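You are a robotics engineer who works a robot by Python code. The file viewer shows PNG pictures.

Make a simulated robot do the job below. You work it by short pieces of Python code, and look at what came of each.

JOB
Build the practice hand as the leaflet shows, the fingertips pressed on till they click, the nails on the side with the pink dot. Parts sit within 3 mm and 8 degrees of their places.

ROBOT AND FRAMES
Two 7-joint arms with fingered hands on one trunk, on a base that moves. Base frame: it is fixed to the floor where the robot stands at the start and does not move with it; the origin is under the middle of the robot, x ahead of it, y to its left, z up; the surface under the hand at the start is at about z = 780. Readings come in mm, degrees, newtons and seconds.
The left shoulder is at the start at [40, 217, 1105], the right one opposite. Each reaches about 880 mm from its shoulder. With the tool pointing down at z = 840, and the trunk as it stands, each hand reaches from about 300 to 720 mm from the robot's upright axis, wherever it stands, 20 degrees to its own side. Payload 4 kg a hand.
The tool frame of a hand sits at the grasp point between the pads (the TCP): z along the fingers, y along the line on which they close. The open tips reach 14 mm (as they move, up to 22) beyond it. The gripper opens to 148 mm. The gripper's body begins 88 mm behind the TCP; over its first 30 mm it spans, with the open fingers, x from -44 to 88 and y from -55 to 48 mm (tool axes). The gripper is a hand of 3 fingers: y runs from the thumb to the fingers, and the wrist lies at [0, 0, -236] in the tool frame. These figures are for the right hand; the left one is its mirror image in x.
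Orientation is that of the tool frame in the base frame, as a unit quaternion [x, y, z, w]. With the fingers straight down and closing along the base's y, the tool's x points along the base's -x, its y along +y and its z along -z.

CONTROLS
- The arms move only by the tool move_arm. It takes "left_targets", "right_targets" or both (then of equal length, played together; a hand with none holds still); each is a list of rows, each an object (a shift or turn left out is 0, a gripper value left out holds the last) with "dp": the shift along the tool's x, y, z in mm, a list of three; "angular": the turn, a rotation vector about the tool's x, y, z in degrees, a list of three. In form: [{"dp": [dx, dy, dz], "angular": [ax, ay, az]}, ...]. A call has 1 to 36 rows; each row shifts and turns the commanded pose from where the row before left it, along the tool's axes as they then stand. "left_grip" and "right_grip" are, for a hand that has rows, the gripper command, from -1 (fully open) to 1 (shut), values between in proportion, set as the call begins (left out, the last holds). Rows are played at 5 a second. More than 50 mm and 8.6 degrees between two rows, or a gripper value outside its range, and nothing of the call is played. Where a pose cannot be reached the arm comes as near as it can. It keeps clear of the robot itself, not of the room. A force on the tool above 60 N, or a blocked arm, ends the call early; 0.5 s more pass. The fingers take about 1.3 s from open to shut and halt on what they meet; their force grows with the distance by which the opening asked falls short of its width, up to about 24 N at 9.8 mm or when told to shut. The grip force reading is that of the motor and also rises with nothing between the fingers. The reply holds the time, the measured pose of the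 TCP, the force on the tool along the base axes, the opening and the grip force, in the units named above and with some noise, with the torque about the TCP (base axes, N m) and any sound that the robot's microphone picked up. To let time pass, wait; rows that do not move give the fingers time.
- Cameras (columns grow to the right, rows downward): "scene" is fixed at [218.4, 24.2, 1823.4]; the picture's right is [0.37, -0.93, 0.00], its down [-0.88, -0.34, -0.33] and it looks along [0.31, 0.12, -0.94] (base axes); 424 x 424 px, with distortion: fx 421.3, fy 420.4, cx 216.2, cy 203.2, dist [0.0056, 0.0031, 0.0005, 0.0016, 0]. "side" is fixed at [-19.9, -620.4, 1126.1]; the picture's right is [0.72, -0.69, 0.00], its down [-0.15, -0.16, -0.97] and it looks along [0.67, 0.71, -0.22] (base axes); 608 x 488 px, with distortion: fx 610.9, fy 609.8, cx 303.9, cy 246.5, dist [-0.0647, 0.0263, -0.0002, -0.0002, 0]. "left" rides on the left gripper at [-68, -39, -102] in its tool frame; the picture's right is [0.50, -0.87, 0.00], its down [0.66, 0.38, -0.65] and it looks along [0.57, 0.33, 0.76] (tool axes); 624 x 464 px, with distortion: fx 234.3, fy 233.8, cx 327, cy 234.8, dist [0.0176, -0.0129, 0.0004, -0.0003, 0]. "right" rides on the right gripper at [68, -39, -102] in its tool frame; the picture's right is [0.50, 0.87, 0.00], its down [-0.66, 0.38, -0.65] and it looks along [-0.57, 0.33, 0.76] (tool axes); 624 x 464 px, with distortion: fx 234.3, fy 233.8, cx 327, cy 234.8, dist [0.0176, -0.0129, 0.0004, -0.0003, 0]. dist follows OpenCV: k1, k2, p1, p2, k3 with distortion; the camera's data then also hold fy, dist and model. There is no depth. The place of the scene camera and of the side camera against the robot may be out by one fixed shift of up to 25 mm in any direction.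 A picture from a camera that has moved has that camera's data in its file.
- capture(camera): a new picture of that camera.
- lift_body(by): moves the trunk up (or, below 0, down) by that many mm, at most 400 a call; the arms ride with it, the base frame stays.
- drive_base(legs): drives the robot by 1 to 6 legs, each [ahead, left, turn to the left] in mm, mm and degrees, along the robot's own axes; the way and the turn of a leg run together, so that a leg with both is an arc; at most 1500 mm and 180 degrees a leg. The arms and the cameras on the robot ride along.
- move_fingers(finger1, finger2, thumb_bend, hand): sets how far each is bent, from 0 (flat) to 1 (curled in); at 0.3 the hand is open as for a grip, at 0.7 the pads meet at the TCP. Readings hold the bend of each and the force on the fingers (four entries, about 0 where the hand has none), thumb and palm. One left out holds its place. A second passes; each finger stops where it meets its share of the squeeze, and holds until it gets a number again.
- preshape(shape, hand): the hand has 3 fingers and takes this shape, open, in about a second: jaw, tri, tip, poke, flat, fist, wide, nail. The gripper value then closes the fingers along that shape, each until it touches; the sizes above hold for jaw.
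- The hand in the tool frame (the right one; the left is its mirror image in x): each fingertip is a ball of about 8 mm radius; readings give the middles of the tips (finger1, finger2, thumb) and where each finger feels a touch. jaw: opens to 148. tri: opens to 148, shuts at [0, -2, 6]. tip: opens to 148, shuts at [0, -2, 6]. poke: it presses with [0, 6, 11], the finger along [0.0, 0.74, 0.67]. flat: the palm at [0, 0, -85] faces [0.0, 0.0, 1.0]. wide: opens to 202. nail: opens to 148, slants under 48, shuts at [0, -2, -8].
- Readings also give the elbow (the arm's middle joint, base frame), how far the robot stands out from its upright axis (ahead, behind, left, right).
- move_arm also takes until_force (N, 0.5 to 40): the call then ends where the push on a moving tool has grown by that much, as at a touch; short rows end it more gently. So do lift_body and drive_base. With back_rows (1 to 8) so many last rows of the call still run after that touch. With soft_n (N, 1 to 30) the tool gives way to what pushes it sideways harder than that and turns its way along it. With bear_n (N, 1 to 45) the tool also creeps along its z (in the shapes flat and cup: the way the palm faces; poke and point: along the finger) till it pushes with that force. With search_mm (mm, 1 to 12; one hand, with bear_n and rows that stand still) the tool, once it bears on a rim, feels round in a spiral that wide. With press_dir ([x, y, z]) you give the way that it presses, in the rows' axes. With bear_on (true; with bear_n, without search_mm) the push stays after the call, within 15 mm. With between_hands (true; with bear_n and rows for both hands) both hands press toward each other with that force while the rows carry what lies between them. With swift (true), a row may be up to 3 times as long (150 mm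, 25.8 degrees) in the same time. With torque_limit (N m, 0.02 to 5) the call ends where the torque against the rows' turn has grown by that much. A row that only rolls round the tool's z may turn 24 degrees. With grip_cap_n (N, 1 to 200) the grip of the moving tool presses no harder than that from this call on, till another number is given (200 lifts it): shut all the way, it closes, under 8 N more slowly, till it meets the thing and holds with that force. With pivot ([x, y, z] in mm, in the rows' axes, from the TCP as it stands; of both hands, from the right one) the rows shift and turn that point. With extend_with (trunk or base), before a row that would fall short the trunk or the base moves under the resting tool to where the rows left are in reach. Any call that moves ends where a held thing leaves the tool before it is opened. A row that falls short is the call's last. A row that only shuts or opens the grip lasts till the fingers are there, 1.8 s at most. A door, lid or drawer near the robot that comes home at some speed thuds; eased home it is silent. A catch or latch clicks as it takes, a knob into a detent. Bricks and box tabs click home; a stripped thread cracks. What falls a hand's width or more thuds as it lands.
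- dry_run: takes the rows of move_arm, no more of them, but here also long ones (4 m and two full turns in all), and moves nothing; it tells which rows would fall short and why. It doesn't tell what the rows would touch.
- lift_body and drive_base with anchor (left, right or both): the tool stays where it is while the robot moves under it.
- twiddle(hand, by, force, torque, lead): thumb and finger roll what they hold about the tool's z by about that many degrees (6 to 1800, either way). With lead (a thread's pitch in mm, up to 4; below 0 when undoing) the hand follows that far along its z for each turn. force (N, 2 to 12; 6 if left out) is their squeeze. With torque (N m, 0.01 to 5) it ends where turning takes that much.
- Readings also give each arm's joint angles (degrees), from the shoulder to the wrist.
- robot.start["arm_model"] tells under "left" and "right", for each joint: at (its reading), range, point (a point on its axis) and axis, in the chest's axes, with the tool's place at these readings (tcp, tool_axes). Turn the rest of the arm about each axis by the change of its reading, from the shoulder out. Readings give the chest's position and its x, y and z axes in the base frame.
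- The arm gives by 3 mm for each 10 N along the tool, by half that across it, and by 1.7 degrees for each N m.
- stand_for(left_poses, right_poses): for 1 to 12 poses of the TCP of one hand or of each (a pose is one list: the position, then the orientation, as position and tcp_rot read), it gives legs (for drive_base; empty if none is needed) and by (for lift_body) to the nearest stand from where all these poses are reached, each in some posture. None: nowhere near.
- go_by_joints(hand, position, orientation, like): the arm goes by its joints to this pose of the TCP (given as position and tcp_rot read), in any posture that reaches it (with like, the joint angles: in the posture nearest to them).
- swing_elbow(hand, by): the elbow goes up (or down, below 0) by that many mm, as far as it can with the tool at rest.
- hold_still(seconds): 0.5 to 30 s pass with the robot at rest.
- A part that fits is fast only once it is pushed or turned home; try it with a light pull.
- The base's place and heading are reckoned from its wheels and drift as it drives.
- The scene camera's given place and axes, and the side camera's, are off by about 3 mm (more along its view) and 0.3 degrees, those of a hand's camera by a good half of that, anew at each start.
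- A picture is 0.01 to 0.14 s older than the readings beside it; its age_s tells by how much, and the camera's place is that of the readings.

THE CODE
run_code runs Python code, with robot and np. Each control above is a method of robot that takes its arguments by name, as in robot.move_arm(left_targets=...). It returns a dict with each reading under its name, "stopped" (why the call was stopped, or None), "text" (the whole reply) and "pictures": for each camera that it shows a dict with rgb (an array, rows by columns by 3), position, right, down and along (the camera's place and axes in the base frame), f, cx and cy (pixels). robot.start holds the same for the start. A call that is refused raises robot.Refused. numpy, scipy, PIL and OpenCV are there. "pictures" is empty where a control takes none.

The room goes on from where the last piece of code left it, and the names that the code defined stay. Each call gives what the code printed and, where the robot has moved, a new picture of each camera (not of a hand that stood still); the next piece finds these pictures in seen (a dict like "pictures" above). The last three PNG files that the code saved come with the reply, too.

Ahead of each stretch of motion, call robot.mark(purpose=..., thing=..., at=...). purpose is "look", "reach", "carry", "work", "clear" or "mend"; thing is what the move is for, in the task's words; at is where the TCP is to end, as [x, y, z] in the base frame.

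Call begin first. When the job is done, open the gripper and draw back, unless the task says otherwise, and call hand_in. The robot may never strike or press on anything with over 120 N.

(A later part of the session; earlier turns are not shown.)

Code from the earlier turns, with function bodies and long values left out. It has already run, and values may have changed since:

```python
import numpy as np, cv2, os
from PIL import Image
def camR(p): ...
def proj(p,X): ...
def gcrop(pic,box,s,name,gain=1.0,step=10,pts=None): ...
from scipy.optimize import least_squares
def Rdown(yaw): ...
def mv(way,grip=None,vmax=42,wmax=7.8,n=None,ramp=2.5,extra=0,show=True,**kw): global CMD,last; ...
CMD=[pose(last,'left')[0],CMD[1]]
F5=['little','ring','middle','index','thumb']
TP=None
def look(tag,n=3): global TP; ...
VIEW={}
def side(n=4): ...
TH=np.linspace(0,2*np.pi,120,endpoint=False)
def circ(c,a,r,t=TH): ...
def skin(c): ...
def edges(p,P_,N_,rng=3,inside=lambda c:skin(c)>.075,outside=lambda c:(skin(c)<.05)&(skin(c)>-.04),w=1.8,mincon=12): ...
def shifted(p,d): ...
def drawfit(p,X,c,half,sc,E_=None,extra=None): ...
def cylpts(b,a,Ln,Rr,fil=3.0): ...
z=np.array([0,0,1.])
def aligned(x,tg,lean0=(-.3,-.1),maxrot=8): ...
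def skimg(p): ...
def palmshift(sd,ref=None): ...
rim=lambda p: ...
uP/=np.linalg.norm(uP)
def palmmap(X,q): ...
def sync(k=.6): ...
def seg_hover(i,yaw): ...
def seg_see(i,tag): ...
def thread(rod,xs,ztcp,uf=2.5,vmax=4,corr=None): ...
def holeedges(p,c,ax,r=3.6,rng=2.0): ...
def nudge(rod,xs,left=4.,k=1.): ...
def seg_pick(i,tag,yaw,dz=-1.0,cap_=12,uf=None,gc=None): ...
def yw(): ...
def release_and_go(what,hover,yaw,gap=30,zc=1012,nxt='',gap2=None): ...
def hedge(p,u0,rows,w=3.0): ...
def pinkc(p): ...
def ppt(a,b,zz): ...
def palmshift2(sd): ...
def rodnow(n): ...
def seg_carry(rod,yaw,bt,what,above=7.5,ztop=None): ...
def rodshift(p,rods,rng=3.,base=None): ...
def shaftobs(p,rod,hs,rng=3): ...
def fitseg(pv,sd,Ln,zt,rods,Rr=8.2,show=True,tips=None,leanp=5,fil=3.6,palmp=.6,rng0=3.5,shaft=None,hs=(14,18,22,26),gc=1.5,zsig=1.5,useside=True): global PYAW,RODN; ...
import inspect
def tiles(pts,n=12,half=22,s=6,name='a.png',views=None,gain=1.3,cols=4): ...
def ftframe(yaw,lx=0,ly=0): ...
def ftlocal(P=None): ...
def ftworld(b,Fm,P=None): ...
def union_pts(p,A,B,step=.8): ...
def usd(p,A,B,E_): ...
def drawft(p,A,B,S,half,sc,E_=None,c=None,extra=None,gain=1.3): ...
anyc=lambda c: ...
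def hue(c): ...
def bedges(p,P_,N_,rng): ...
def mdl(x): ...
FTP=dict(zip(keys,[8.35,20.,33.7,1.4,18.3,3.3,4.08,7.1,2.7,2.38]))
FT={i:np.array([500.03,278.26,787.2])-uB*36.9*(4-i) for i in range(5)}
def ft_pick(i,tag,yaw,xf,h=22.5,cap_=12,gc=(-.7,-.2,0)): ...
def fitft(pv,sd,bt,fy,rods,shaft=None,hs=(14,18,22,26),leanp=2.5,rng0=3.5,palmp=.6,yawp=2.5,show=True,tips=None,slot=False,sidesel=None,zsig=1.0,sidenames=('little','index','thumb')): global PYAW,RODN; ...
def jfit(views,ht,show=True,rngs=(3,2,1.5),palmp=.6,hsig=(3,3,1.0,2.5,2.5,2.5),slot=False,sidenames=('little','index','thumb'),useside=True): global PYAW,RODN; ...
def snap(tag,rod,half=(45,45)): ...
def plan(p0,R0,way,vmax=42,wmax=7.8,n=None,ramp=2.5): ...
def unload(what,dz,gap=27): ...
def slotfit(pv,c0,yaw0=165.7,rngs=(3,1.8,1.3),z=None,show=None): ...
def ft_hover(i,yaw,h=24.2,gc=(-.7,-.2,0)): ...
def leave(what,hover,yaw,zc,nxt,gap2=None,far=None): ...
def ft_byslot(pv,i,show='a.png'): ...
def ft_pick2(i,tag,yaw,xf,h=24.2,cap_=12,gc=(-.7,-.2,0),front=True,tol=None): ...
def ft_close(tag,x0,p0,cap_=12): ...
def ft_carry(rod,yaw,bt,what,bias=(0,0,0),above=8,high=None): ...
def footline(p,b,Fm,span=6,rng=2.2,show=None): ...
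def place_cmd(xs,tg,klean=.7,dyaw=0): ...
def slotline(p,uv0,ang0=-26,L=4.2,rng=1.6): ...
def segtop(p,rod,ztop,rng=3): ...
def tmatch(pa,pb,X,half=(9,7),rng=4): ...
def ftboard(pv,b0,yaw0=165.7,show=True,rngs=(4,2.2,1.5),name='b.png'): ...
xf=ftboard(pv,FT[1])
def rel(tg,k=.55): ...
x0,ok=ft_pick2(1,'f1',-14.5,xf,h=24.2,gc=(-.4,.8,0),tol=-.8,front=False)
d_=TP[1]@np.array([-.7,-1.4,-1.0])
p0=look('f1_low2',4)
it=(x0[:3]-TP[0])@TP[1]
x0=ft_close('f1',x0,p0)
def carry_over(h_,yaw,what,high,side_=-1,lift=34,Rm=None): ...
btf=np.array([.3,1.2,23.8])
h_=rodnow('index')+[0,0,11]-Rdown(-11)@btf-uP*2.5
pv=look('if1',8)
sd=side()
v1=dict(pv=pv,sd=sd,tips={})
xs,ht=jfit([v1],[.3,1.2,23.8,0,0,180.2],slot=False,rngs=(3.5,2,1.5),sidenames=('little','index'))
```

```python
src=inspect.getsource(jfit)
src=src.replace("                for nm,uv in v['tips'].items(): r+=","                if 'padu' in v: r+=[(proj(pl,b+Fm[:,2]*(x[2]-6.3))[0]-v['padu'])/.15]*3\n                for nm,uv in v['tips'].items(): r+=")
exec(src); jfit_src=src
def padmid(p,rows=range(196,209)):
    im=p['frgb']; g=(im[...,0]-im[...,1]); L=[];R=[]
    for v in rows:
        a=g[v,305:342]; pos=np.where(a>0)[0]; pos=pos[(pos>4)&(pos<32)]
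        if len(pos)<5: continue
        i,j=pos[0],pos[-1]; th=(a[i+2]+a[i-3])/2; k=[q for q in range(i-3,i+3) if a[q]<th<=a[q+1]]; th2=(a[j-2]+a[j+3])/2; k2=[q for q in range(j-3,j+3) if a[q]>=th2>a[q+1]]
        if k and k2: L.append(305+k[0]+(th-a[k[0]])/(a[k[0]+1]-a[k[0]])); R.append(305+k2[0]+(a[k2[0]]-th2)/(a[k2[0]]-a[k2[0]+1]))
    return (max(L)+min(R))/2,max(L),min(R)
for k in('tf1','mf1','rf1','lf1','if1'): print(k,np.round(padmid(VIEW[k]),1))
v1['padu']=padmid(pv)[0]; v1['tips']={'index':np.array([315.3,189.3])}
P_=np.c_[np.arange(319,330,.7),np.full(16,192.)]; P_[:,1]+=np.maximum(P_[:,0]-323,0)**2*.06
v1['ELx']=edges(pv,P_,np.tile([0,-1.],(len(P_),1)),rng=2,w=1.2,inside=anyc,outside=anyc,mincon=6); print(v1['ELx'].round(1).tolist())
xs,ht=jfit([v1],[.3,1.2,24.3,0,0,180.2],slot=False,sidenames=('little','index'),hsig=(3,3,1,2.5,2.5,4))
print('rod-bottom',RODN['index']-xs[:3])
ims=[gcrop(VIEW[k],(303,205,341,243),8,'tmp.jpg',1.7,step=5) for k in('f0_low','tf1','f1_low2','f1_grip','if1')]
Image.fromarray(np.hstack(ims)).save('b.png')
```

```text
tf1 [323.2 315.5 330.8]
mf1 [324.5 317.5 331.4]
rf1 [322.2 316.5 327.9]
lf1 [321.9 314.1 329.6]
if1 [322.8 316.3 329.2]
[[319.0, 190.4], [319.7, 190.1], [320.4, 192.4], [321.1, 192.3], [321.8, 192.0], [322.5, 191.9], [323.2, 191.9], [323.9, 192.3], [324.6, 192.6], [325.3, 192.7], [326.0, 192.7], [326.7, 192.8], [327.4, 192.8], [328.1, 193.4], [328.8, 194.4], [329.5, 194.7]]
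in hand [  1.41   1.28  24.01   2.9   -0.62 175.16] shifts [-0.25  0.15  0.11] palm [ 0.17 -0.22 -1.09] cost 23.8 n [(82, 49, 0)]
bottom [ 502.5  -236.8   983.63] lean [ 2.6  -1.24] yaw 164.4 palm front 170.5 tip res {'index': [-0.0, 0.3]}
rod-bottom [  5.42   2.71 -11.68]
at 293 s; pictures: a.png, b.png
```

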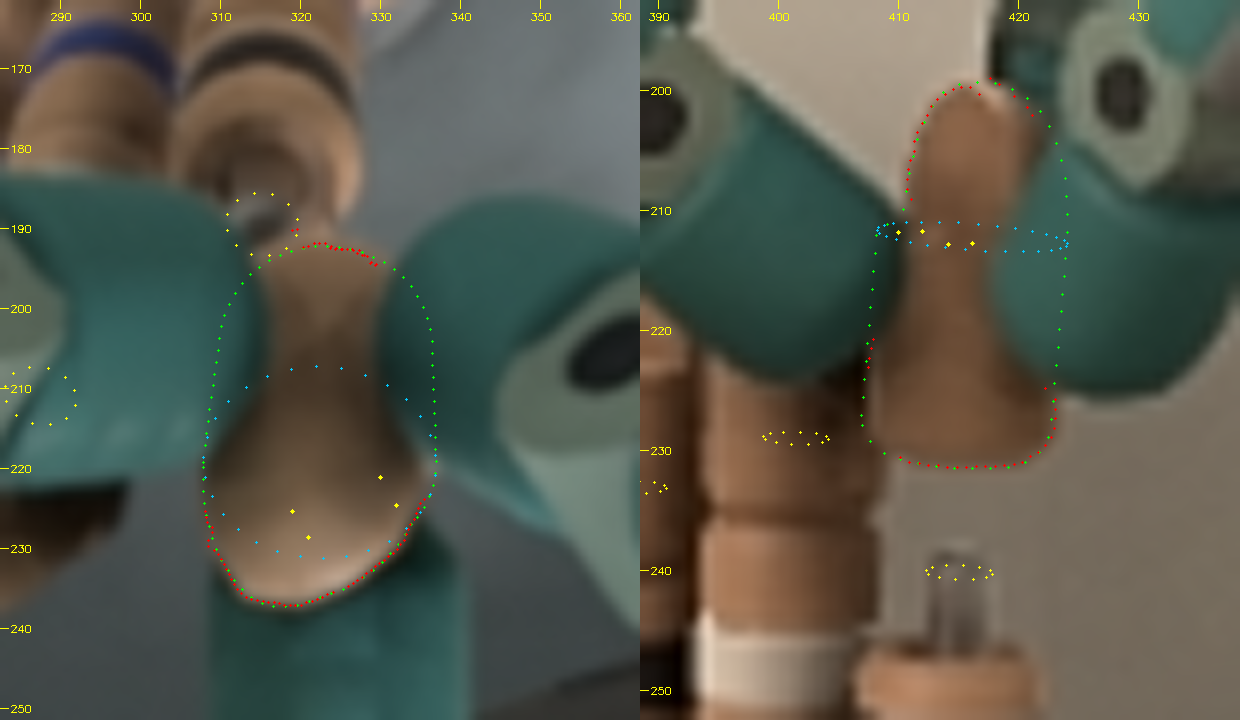

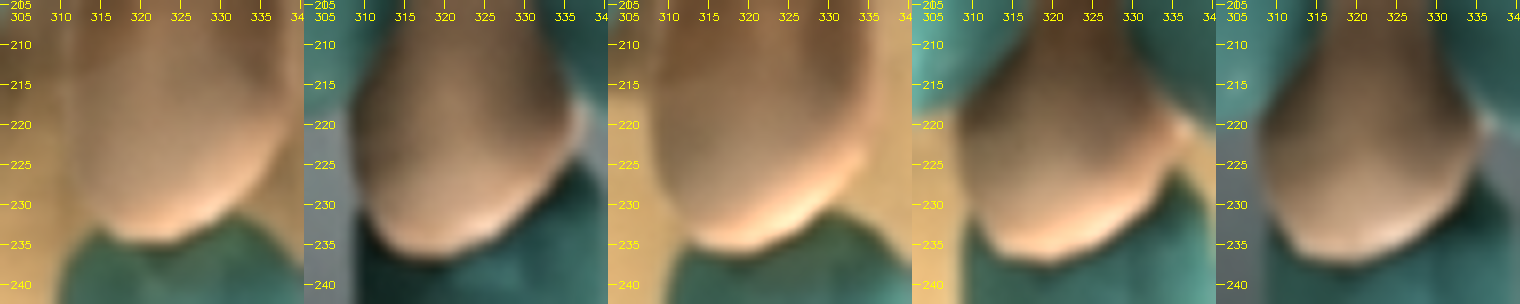

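```python
pc,Rc=place_cmd(xs,RODN['index']+[0,0,6.0]-uP*.5+[-.8,0,0],.6,4.2); print(pc-CMD[0])
r=mv([(pc,Rc)],vmax=3.,ramp=1)
pv=look('if2',8); sd=side()
pl1=shifted(VIEW['if1'],xs[5:8]); cam_dir=(pv['position']-RODN['index']); cam_dir[2]=0; cam_dir/=np.linalg.norm(cam_dir)
Xb=np.r_[RODN['index'][:2],957]+cam_dir*8.2; sc_,d_=tmatch(pl1,pv,Xb); print('match',sc_,d_)
v2=dict(pv=pv,sd=sd,tips={'index':proj(pv,RODN['index'])+d_},padu=padmid(pv)[0])
xs,ht=jfit([v1,v2],ht,sidenames=('little','index'))
print('rod-bottom',RODN['index']-xs[:3])
```

```text
[ 3.99  2.56 -5.64]
t 294.4 stop None p [ 510.1 -237.2  999. ] yaw -6.8 zax [0.032, -0.008, -0.999] F [0.4, -0.4, 0.0] M [0.0, -0.02, -0.03] gap 13.7 gf 8.3
   > left joints allow a turn about the tool's z of: [130.0, -240.0]
   rows 4 err [-1.25 -2.21 -2.12] rot [ 0.17 -0.2   0.04]
   tool [ 509.13 -236.07  999.84] yaw -6.81 cam-read [-1.95  2.26  1.68] vs cmd [-2.23 -1.08 -1.28]
match 0.9387103 [-0.1 -0.5]
in hand [  1.59   1.15  24.09   3.14  -0.12 174.21] shifts [-0.15  0.23  0.13 -0.18  0.3   0.38] palm [ 0.25 -0.08 -1.15] cost 32.3 n [(54, 50, 0), (31, 49, 0)]
bottom [ 508.27 -234.62  976.09] lean [ 1.28 -0.09] yaw 167.4 palm front 170.4 tip res {'index': [0.1, -0.1]}
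rod-bottom [-0.3   0.68 -4.11]
at 294 s; pictures: scene, left, side, a.png
```

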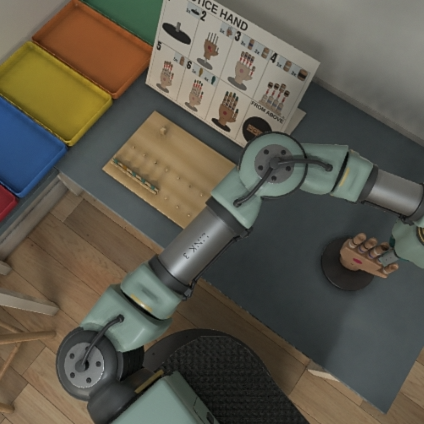

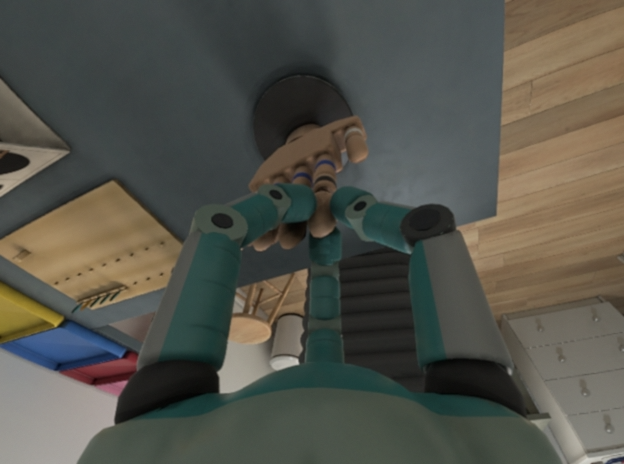

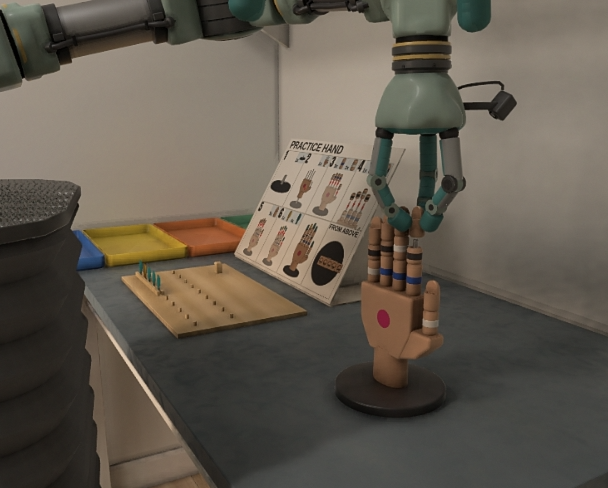

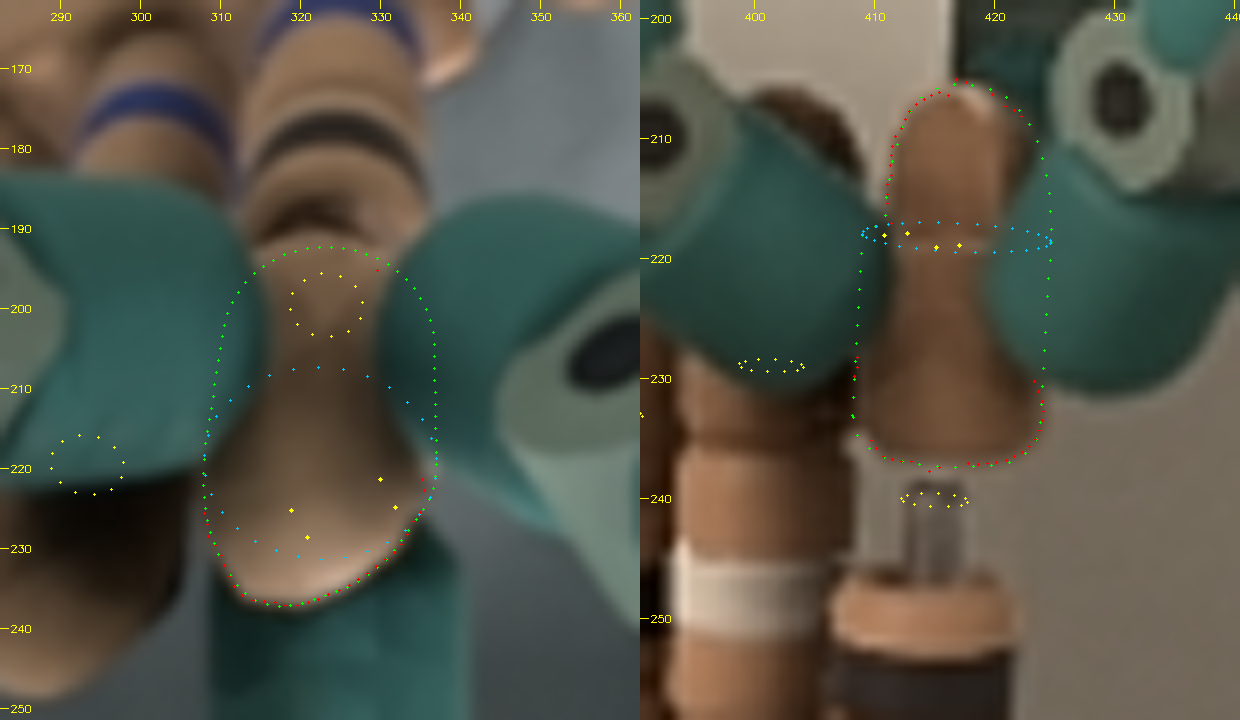

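```python
s_=CMD[0]+[-.25,.5,0]
r=mv([(s_+[0,0,-1.6],CMD[1]),(s_+[0,0,-10],CMD[1])],vmax=2,ramp=2,until_force=3.5)
pv,sd=snap('if3','index')
```

```text
t 296.2 stop stopped in row 6 (left hand): the force on the tool changed by as much as was asked; the commanded pose now lies on the row's line, as far along as the tool got p [ 511.3 -236.4  996.7] yaw -6.8 zax [0.032, -0.008, -0.999] F [0.6, 0.3, 1.9] M [-0.02, 0.02, -0.01] gap 14.4 gf 10.9
   > left joints allow a turn about the tool's z of: [130.0, -230.0]
   > stopped in row 6 (left hand): the force on the tool changed by as much as was asked; the commanded pose now lies on the row's line, as far along as the tool got
   rows 8 err [ 0.2  -1.91  5.58] rot [ 0.17 -0.2   0.04]
   tool [ 509.91 -235.91  996.98] yaw -6.77 cam-read [-2.79  0.98  0.57] vs cmd [-1.39  0.49  0.28]
palm [ 0.09 -1.4   0.08  1.85]
at 296 s; pictures: scene, side, a.png
```

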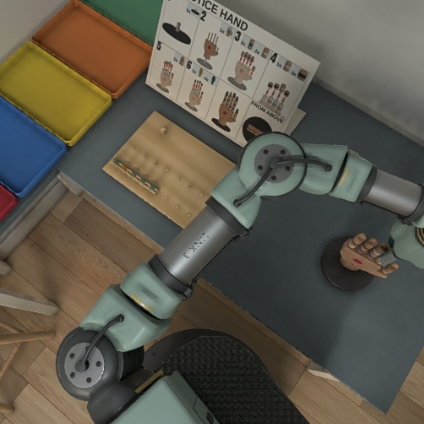

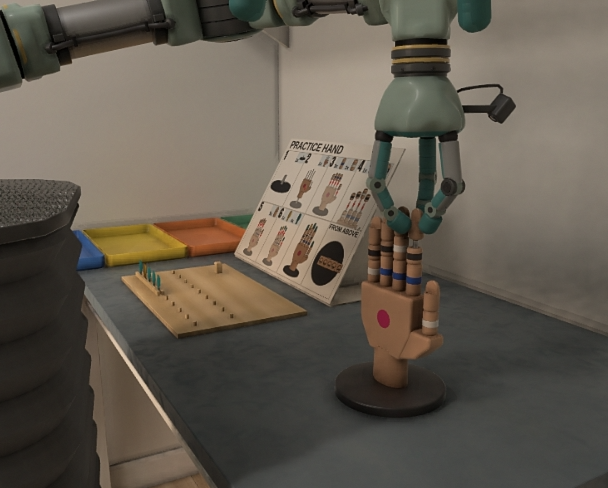

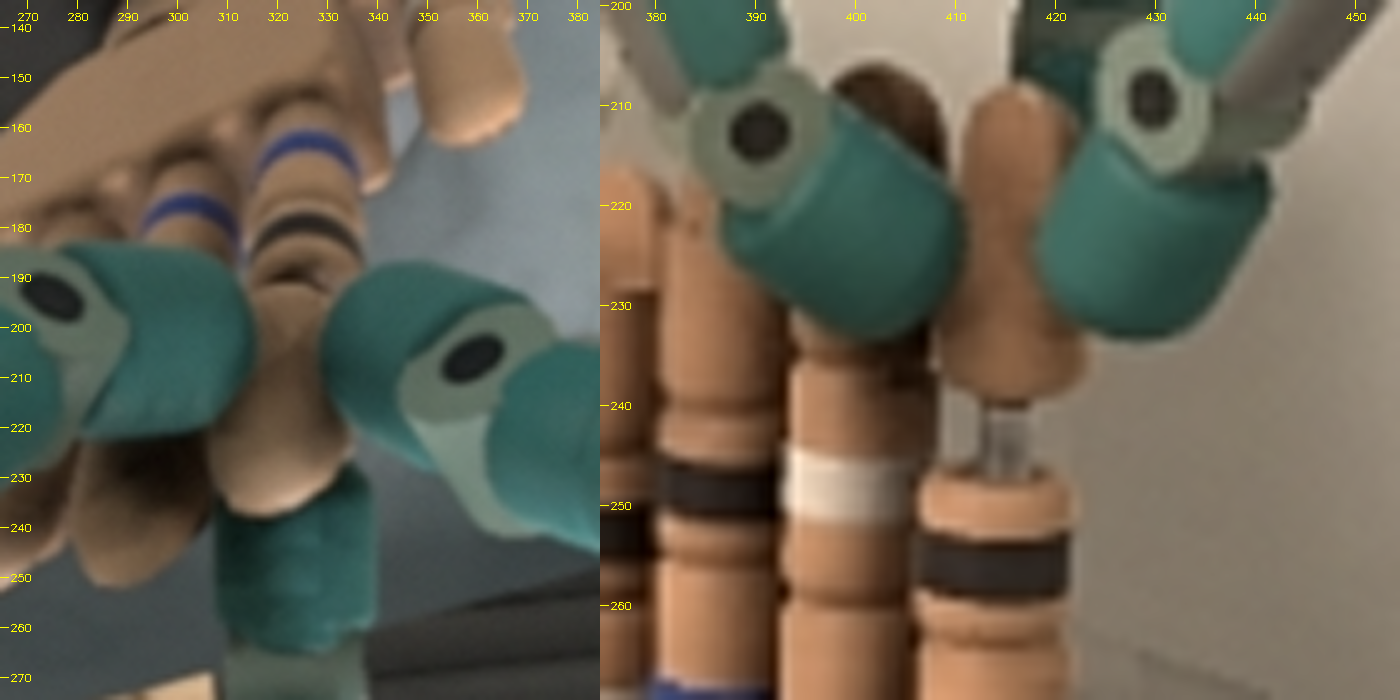

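```python
pv=look('if3',12); sd=side(10)
ims=[gcrop(VIEW[k],(302,168,346,244),9,'tmp.jpg',1.6,step=5) for k in('if1','if2','if3')]
Image.fromarray(np.hstack(ims)).save('b.png'); print(padmid(pv))
pl2=shifted(VIEW['if2'],xs[5:8]); sc_,d_=tmatch(pl2,pv,Xb); print('match',sc_,d_)
v3=dict(pv=pv,sd=sd,tips={'index':proj(pv,RODN['index'])+d_})
P_=np.c_[np.arange(315.5,329,.7),np.full(20,190.7)]; P_[:,1]+=(P_[:,0]-321.5)**2*.05
v3['ELx']=edges(pv,P_,np.tile([0,-1.],(len(P_),1)),rng=1.6,w=1.2,inside=anyc,outside=anyc,mincon=6); print(v3['ELx'].round(1).tolist())
xs3,ht3=jfit([v3],ht,sidenames=('little','index'))
print('rod-bottom',RODN['index']-xs3[:3])
```

```text
tool [ 509.91 -235.91  996.98] yaw -6.77 cam-read [-2.79  0.98  0.57] vs cmd [-1.39  0.49  0.28]
(np.float32(322.14914), np.float32(316.11734), np.float32(328.18094))
match 0.9821265 [ 0.7 -1.6]
[[315.5, 192.7], [316.2, 192.4], [316.9, 192.2], [317.6, 191.8], [318.3, 191.7], [319.0, 191.5], [319.7, 191.4], [320.4, 191.2], [321.1, 191.2], [321.8, 191.2], [322.5, 191.2], [323.2, 191.2], [323.9, 191.2], [324.6, 191.2], [325.3, 191.3], [326.0, 191.5], [326.7, 191.9], [327.4, 192.4], [328.1, 192.9], [328.8, 193.2]]
in hand [ -0.17   1.94  24.05   0.4    0.35 170.65] shifts [-0.95  1.35  0.11] palm [ 0.21  0.07 -1.51] cost 29.7 n [(71, 53, 0)]
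bottom [ 510.12 -232.82  973.06] lean [-1.39  0.7 ] yaw 163.9 palm front 170.0 tip res {'index': [0.1, -0.1]}
rod-bottom [-2.39 -0.92 -1.06]
at 296 s; pictures: b.png, a.png
```

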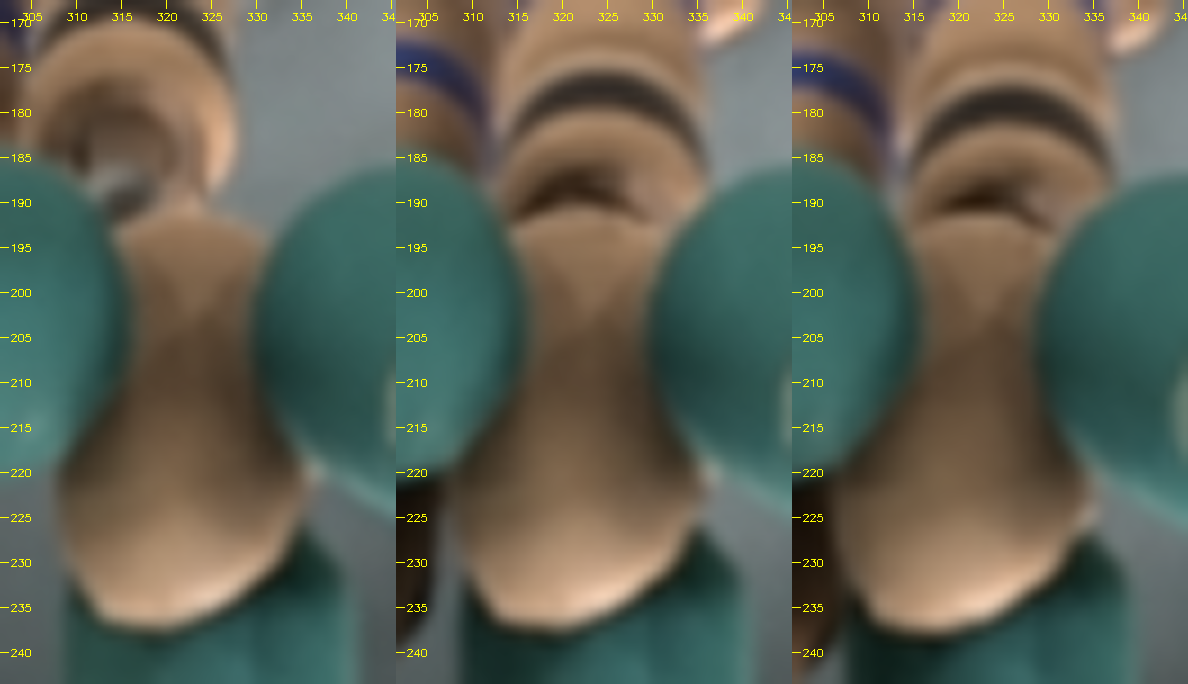

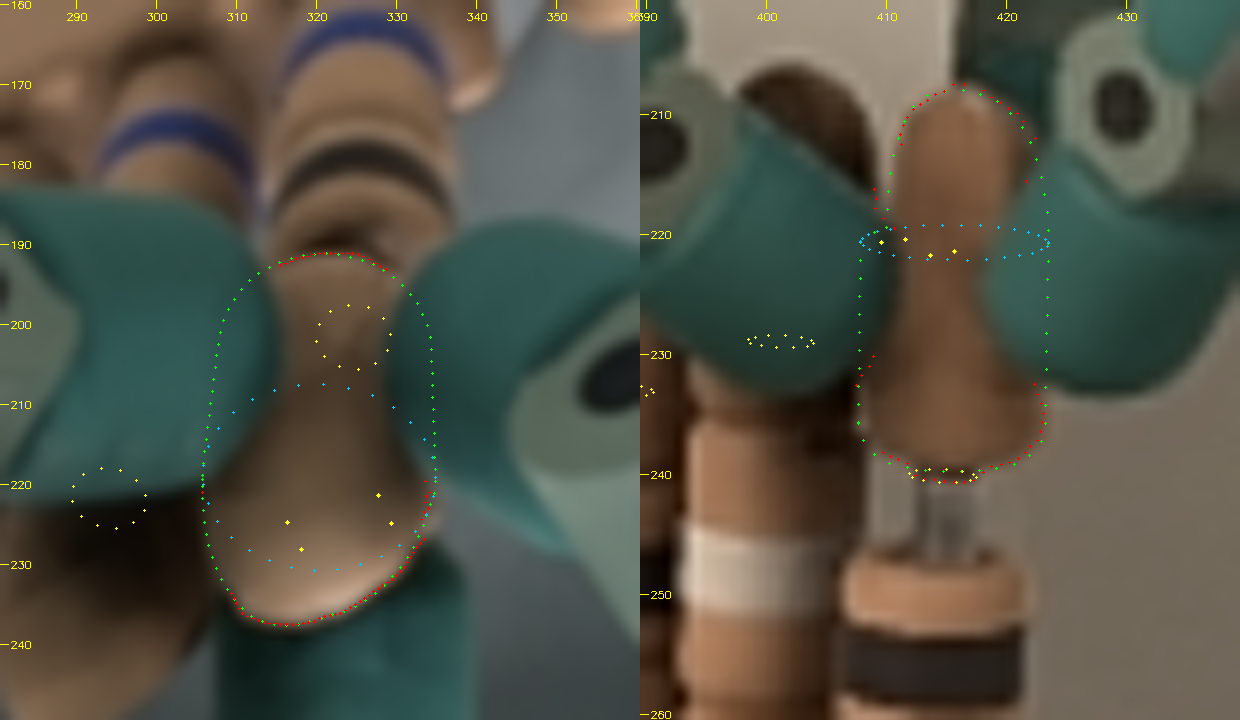

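```python
def facepts(P=None,hs=np.arange(21.5,31,.6)):
    P=P or FTP; t=np.clip((hs-P['hd'])/(P['H']-P['hd']),0,1); r=P['R']*(1-t**P['pw'])**(1/P['pw']); w=np.sqrt(np.maximum(r*r-P['f0']**2,0))
    return np.c_[np.full(len(hs),P['f0']),-w,hs],np.c_[np.full(len(hs),P['f0']),w,hs]
def faceyaw(p,b,lean,yaw0,show=False):
    Ls=facepts(); x=np.array([0.,yaw0]); rt=camR(p)[:,0]
    for rng in(1.6,1.):
        Fm=ftframe(x[1],*lean); E=[]
        for L in Ls:
            P_=proj(p,L@Fm.T+b+rt*x[0]); E.append(edges(p,P_,np.tile([1.,0],(len(P_),1)),rng=rng,w=1.2,inside=anyc,outside=anyc,mincon=7))
        def f(x):
            Fm=ftframe(x[1],*lean); r=[]
            for L,e in zip(Ls,E):
                P_=proj(p,L@Fm.T+b+rt*x[0]); o=np.argsort(P_[:,1]); r+=list((e[:,0]-np.interp(e[:,1],P_[o,1],P_[o,0]))/.2)
            return np.array(r)
        x=least_squares(f,x,loss='cauchy').x
    c=proj(p,b+[0,0,26]).astype(int)
    return x.round(2),[len(e) for e in E],gcrop(p,(c[0]-11,c[1]-11,c[0]+11,c[1]+11),14,'tmp.jpg',1.6,pts=np.vstack(E))
STK=dict(little=955.3,ring=964.3,middle=973.2,index=964.2,thumb=900.2)
ims=[]
for nm,p in(('middle',VIEW['lf4_sd']),('middle',VIEW['rf5_sd']),('ring',VIEW['rf5_sd']),('ring',VIEW['lf4_sd']),('thumb',sd),('thumb',VIEW['tf6_sd'])):
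    x_,n_,im=faceyaw(p,np.r_[rodnow(nm)[:2],STK[nm]],(0,0),170); print(nm,x_,n_); ims.append(im)
for p,x in((v2['sd'],xs),(sd,xs3)):
    x_,n_,im=faceyaw(p,x[:3],x[3:5],168); print('index',x_,n_); ims.append(im)
Image.fromarray(np.vstack([np.hstack(ims[:4]),np.hstack(ims[4:])])).save('a.png')
```

```text
middle [  0.26 175.28] [14, 13]
middle [  0.44 166.9 ] [16, 16]
ring [  0.38 170.37] [13, 16]
ring [  0.65 181.14] [16, 15]
thumb [  0.41 172.13] [16, 13]
thumb [  0.68 172.46] [16, 13]
index [ -0.21 166.15] [14, 14]
index [ -0.41 171.91] [14, 10]
at 296 s; pictures: a.png
```

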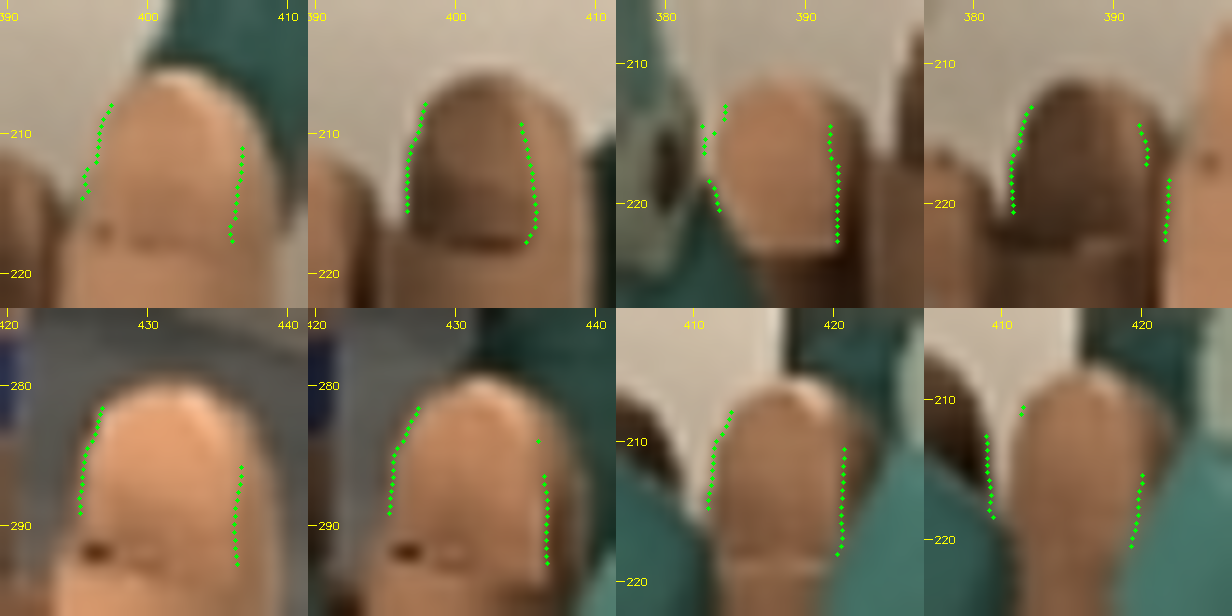

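```python
robot.mark(purpose='mend',thing='fingertip on the index finger',at=[507.5,-237.,999.])
xs=xs3; pc,Rc=place_cmd(xs,RODN['index']+[0,0,3.6],.4,5.5); print(pc-CMD[0])
r=mv([(CMD[0]+[0,0,2.2],CMD[1]),(pc,Rc)],vmax=2.,ramp=1)
pv=look('if4',12); sd=side(6)
def nearedge(p,u0=321.5,v0=191.,half=6.5,rng=1.6):
    u=np.arange(u0-half,u0+half,.7); P_=np.c_[u,v0+(u-u0)**2*.05]
    return edges(p,P_,np.tile([0,-1.],(len(P_),1)),rng=rng,w=1.2,inside=anyc,outside=anyc,mincon=6)
pl3=shifted(VIEW['if3'],xs3[5:8]); sc_,d_=tmatch(pl3,pv,Xb); print('match',sc_,d_)
v4=dict(pv=pv,sd=sd,tips={'index':proj(pv,RODN['index'])+d_},ELx=nearedge(pv))
xs,ht=jfit([v4],ht3,sidenames=('little','index'))
print('rod-bottom',RODN['index']-xs[:3]); print(faceyaw(sd,xs[:3],xs[3:5],168)[:2])
```

```text
[-1.98 -1.12  2.54]
t 297.4 stop None p [ 508.5 -236.9  998.2] yaw -1.5 zax [0.022, -0.004, -1.0] F [-0.2, 0.8, 0.1] M [0.01, 0.0, -0.01] gap 14.3 gf 8.2
   > left joints allow a turn about the tool's z of: [130.0, -230.0]
   rows 4 err [-0.82  0.62 -1.04] rot [ 0.   -0.17 -0.19]
   tool [ 507.96 -236.52  998.63] yaw -1.44 cam-read [-1.09  0.76  0.86] vs cmd [-1.37  1.   -0.61]
match 0.978801 [-1.3 -2.2]
in hand [  0.16   1.79  24.68   0.69   0.62 170.49] shifts [-0.94  0.25  1.16] palm [ 0.65  0.34 -1.5 ] cost 26.2 n [(87, 53, 0)]
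bottom [ 507.43 -234.56  975.11] lean [-0.54  0.82] yaw 169.0 palm front 170.1 tip res {'index': [0.2, -0.2]}
rod-bottom [ 0.74  1.08 -2.99]
(array([  0.19, 171.32]), [10, 15])
at 297 s; pictures: scene, left, side, a.png
```

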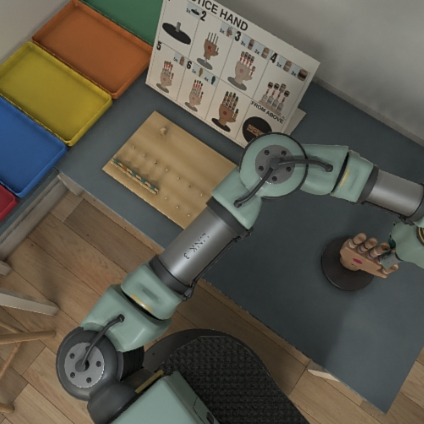

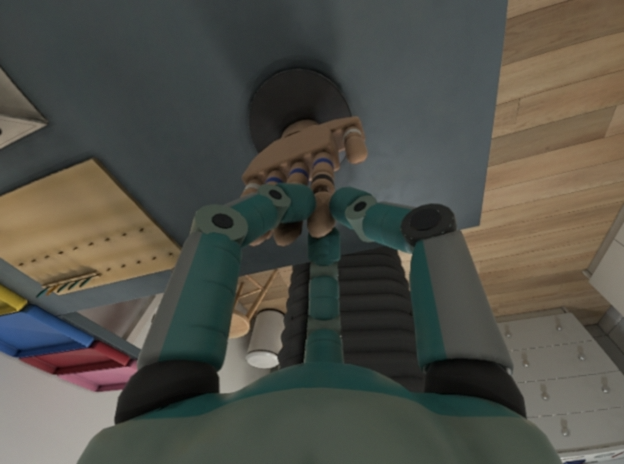

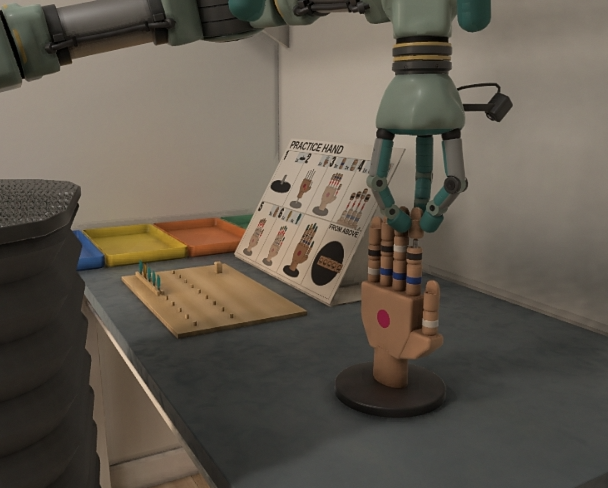

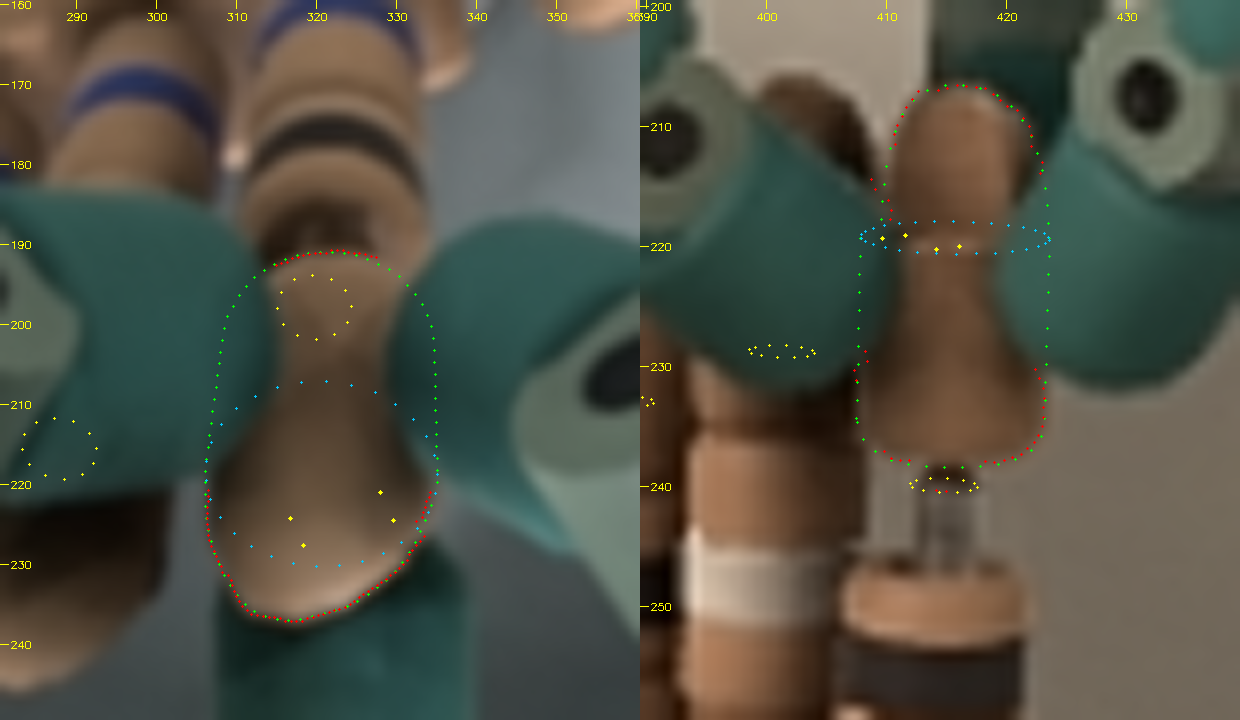

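```python
robot.mark(purpose='carry',thing='fingertip on the index finger',at=[508.,-236.5,993.])
r=mv([(CMD[0]+[-.1,.3,-9],CMD[1])],vmax=1.6,ramp=2,until_force=3.5)
pv,sd=snap('if5','index')
```

```text
t 299.4 stop stopped in row 8 (left hand): the force on the tool changed by as much as was asked; the commanded pose now lies on the row's line, as far along as the tool got p [ 509.2 -236.8  992.6] yaw -1.4 zax [0.022, -0.002, -1.0] F [-0.5, -0.5, 1.7] M [0.01, 0.0, -0.02] gap 13.4 gf 11.4
   > left joints allow a turn about the tool's z of: [130.0, -230.0]
   > stopped in row 8 (left hand): the force on the tool changed by as much as was asked; the commanded pose now lies on the row's line, as far along as the tool got
   rows 8 err [-0.02  0.42  2.36] rot [ 0.12 -0.17 -0.07]
   tool [ 508.57 -236.21  993.16] yaw -1.31 cam-read [-1.26  1.17  1.11] vs cmd [-0.63  0.59  0.56]
palm [ 0.15 -1.42  0.15  1.49]
at 299 s; pictures: scene, left, side, a.png
```

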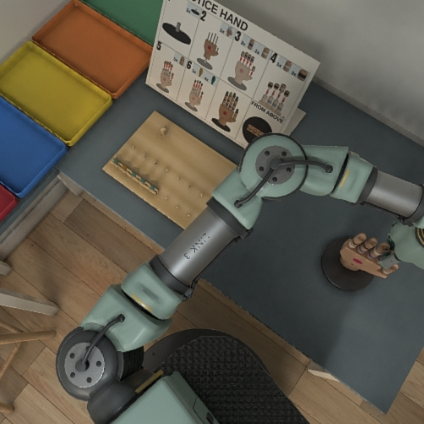

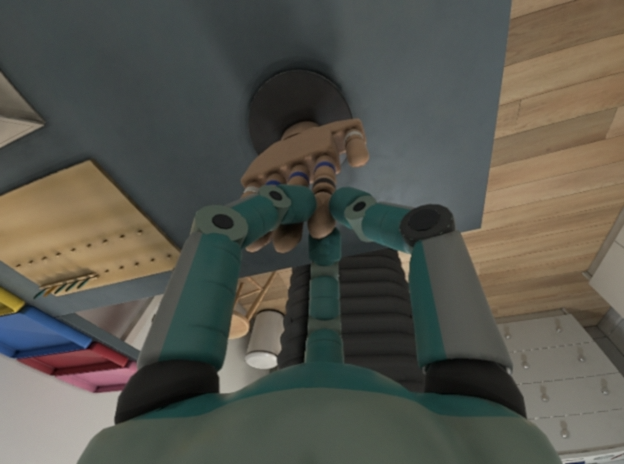

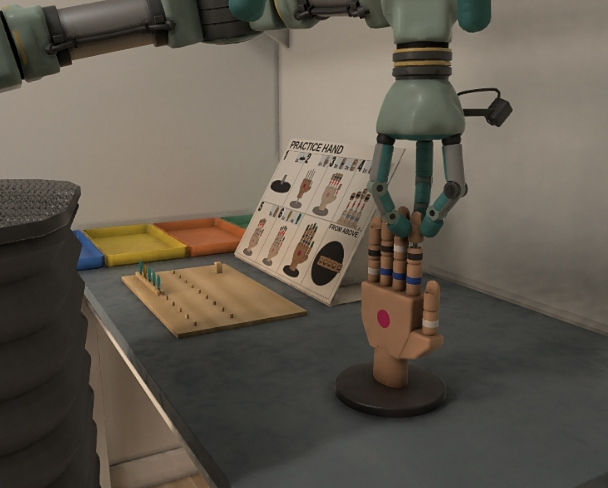

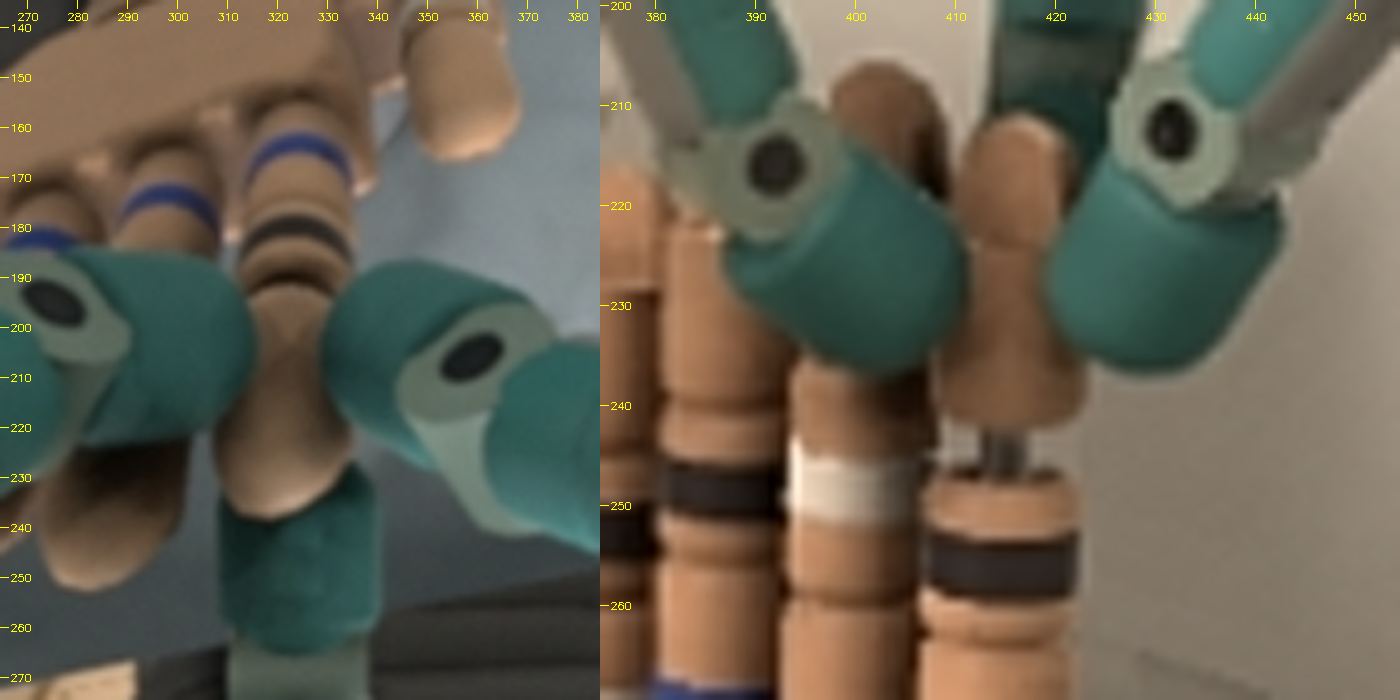

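```python
robot.mark(purpose='work',thing='press the index fingertip until it clicks',at=[508.5,-236.5,986.])
r=mv([(CMD[0]+[0,0,-12],CMD[1])],vmax=1.5,ramp=1,until_force=16,extra=1)
print(r.get('heard'), r['left_finger forces'], r['left_touch'])
pv,sd=snap('if6','index')
```

```text
t 301.8 stop None p [ 509.9 -237.3  985.8] yaw -1.4 zax [0.024, -0.008, -1.0] F [-0.3, -0.4, 9.3] M [-0.02, -0.02, -0.01] gap 13.5 gf 12.1
   > left joints allow a turn about the tool's z of: [140.0, -230.0]
   > heard: snap
   rows 11 err [ 0.7 -0.5  5.2] rot [-0.23 -0.29 -0.08]
snap [12.4, 12.5, 0.0, 0.0, 10.1, 0.0] [[-7.7, 4.7, 5.0], [7.7, 5.6, 5.2], [-0.4, -6.3, 4.8]]
   tool [ 508.38 -236.09  986.67] yaw -1.26 cam-read [-3.04  2.42  1.73] vs cmd [-0.82  0.71  6.07]
palm [ 0.38 -1.54  0.1   1.66]
at 302 s; pictures: scene, left, side, a.png
```

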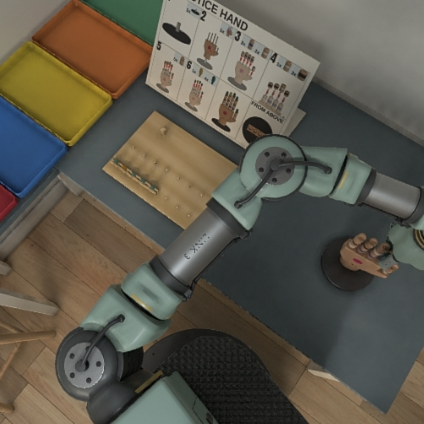

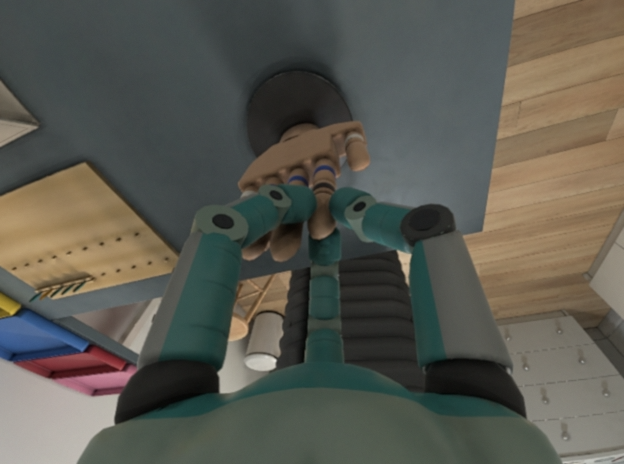

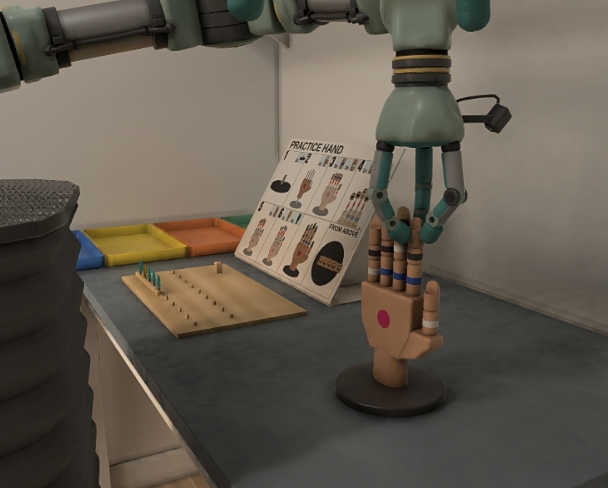

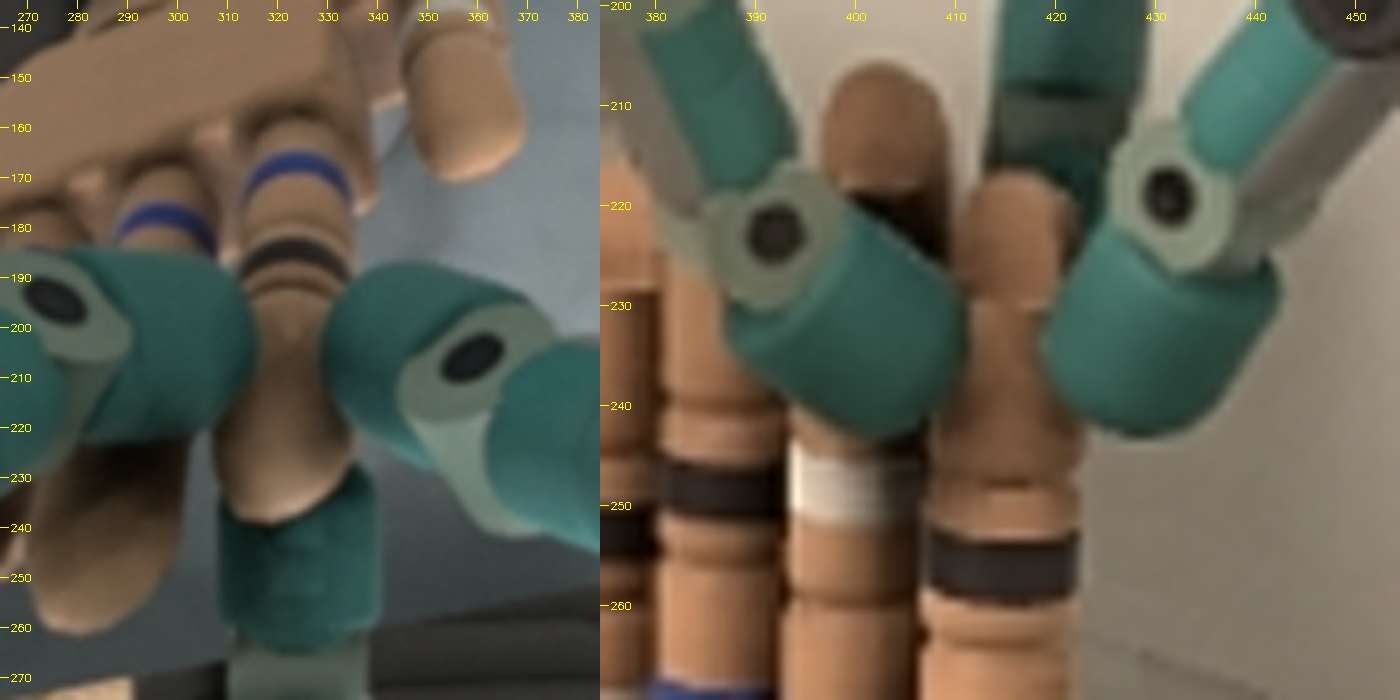

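```python
unload('fingertip on the index finger',6.8,gap=26)
pv,sd=snap('if7','index')
print(faceyaw(side(12),np.r_[rodnow('index')[:2],STK['index']],(0,0),170)[:2])
# the leaflet's nail pictures, from the stored close views
gcrop(VIEW['f3_hover'],(500,270,624,464),5,'b.png',1.3); gcrop(VIEW['f2_hover'],(490,260,624,464),5,'c.png',1.3);
```

```text
t 303.1 stop None p [ 508.3 -237.7  987.6] yaw -1.4 zax [0.02, -0.002, -1.0] F [1.3, 1.1, -0.7] M [0.02, -0.02, 0.01] gap 14.0 gf 8.6
   > left joints allow a turn about the tool's z of: [140.0, -230.0]
   rows 4 err [-0.9 -0.9  0.2] rot [ 0.12 -0.06 -0.07]
t 304.1 stop None p [ 509.4 -235.9  989. ] yaw -1.4 zax [0.024, -0.004, -1.0] F [0.3, -0.5, 0.4] M [0.0, 0.05, 0.0] gap 26.5 gf 0.0
   > left joints allow a turn about the tool's z of: [140.0, -230.0]
   tips [[-16.9, 10.1, 5.6], [18.5, 11.5, 5.0], [-0.6, -19.6, 5.0]] ff [0.0, 0.1, 0.0, 0.0, 0.1, 0.0]
   tool [ 508.88 -235.92  989.4 ] yaw -1.32 cam-read [-1.04 -0.03  0.79] vs cmd [-0.32  0.88  2.  ]
palm [ 0.37 -1.34  0.18  3.13]
(array([  0.49, 176.86]), [13, 16])
at 304 s; pictures: scene, left, side, a.png, b.png, c.png
```

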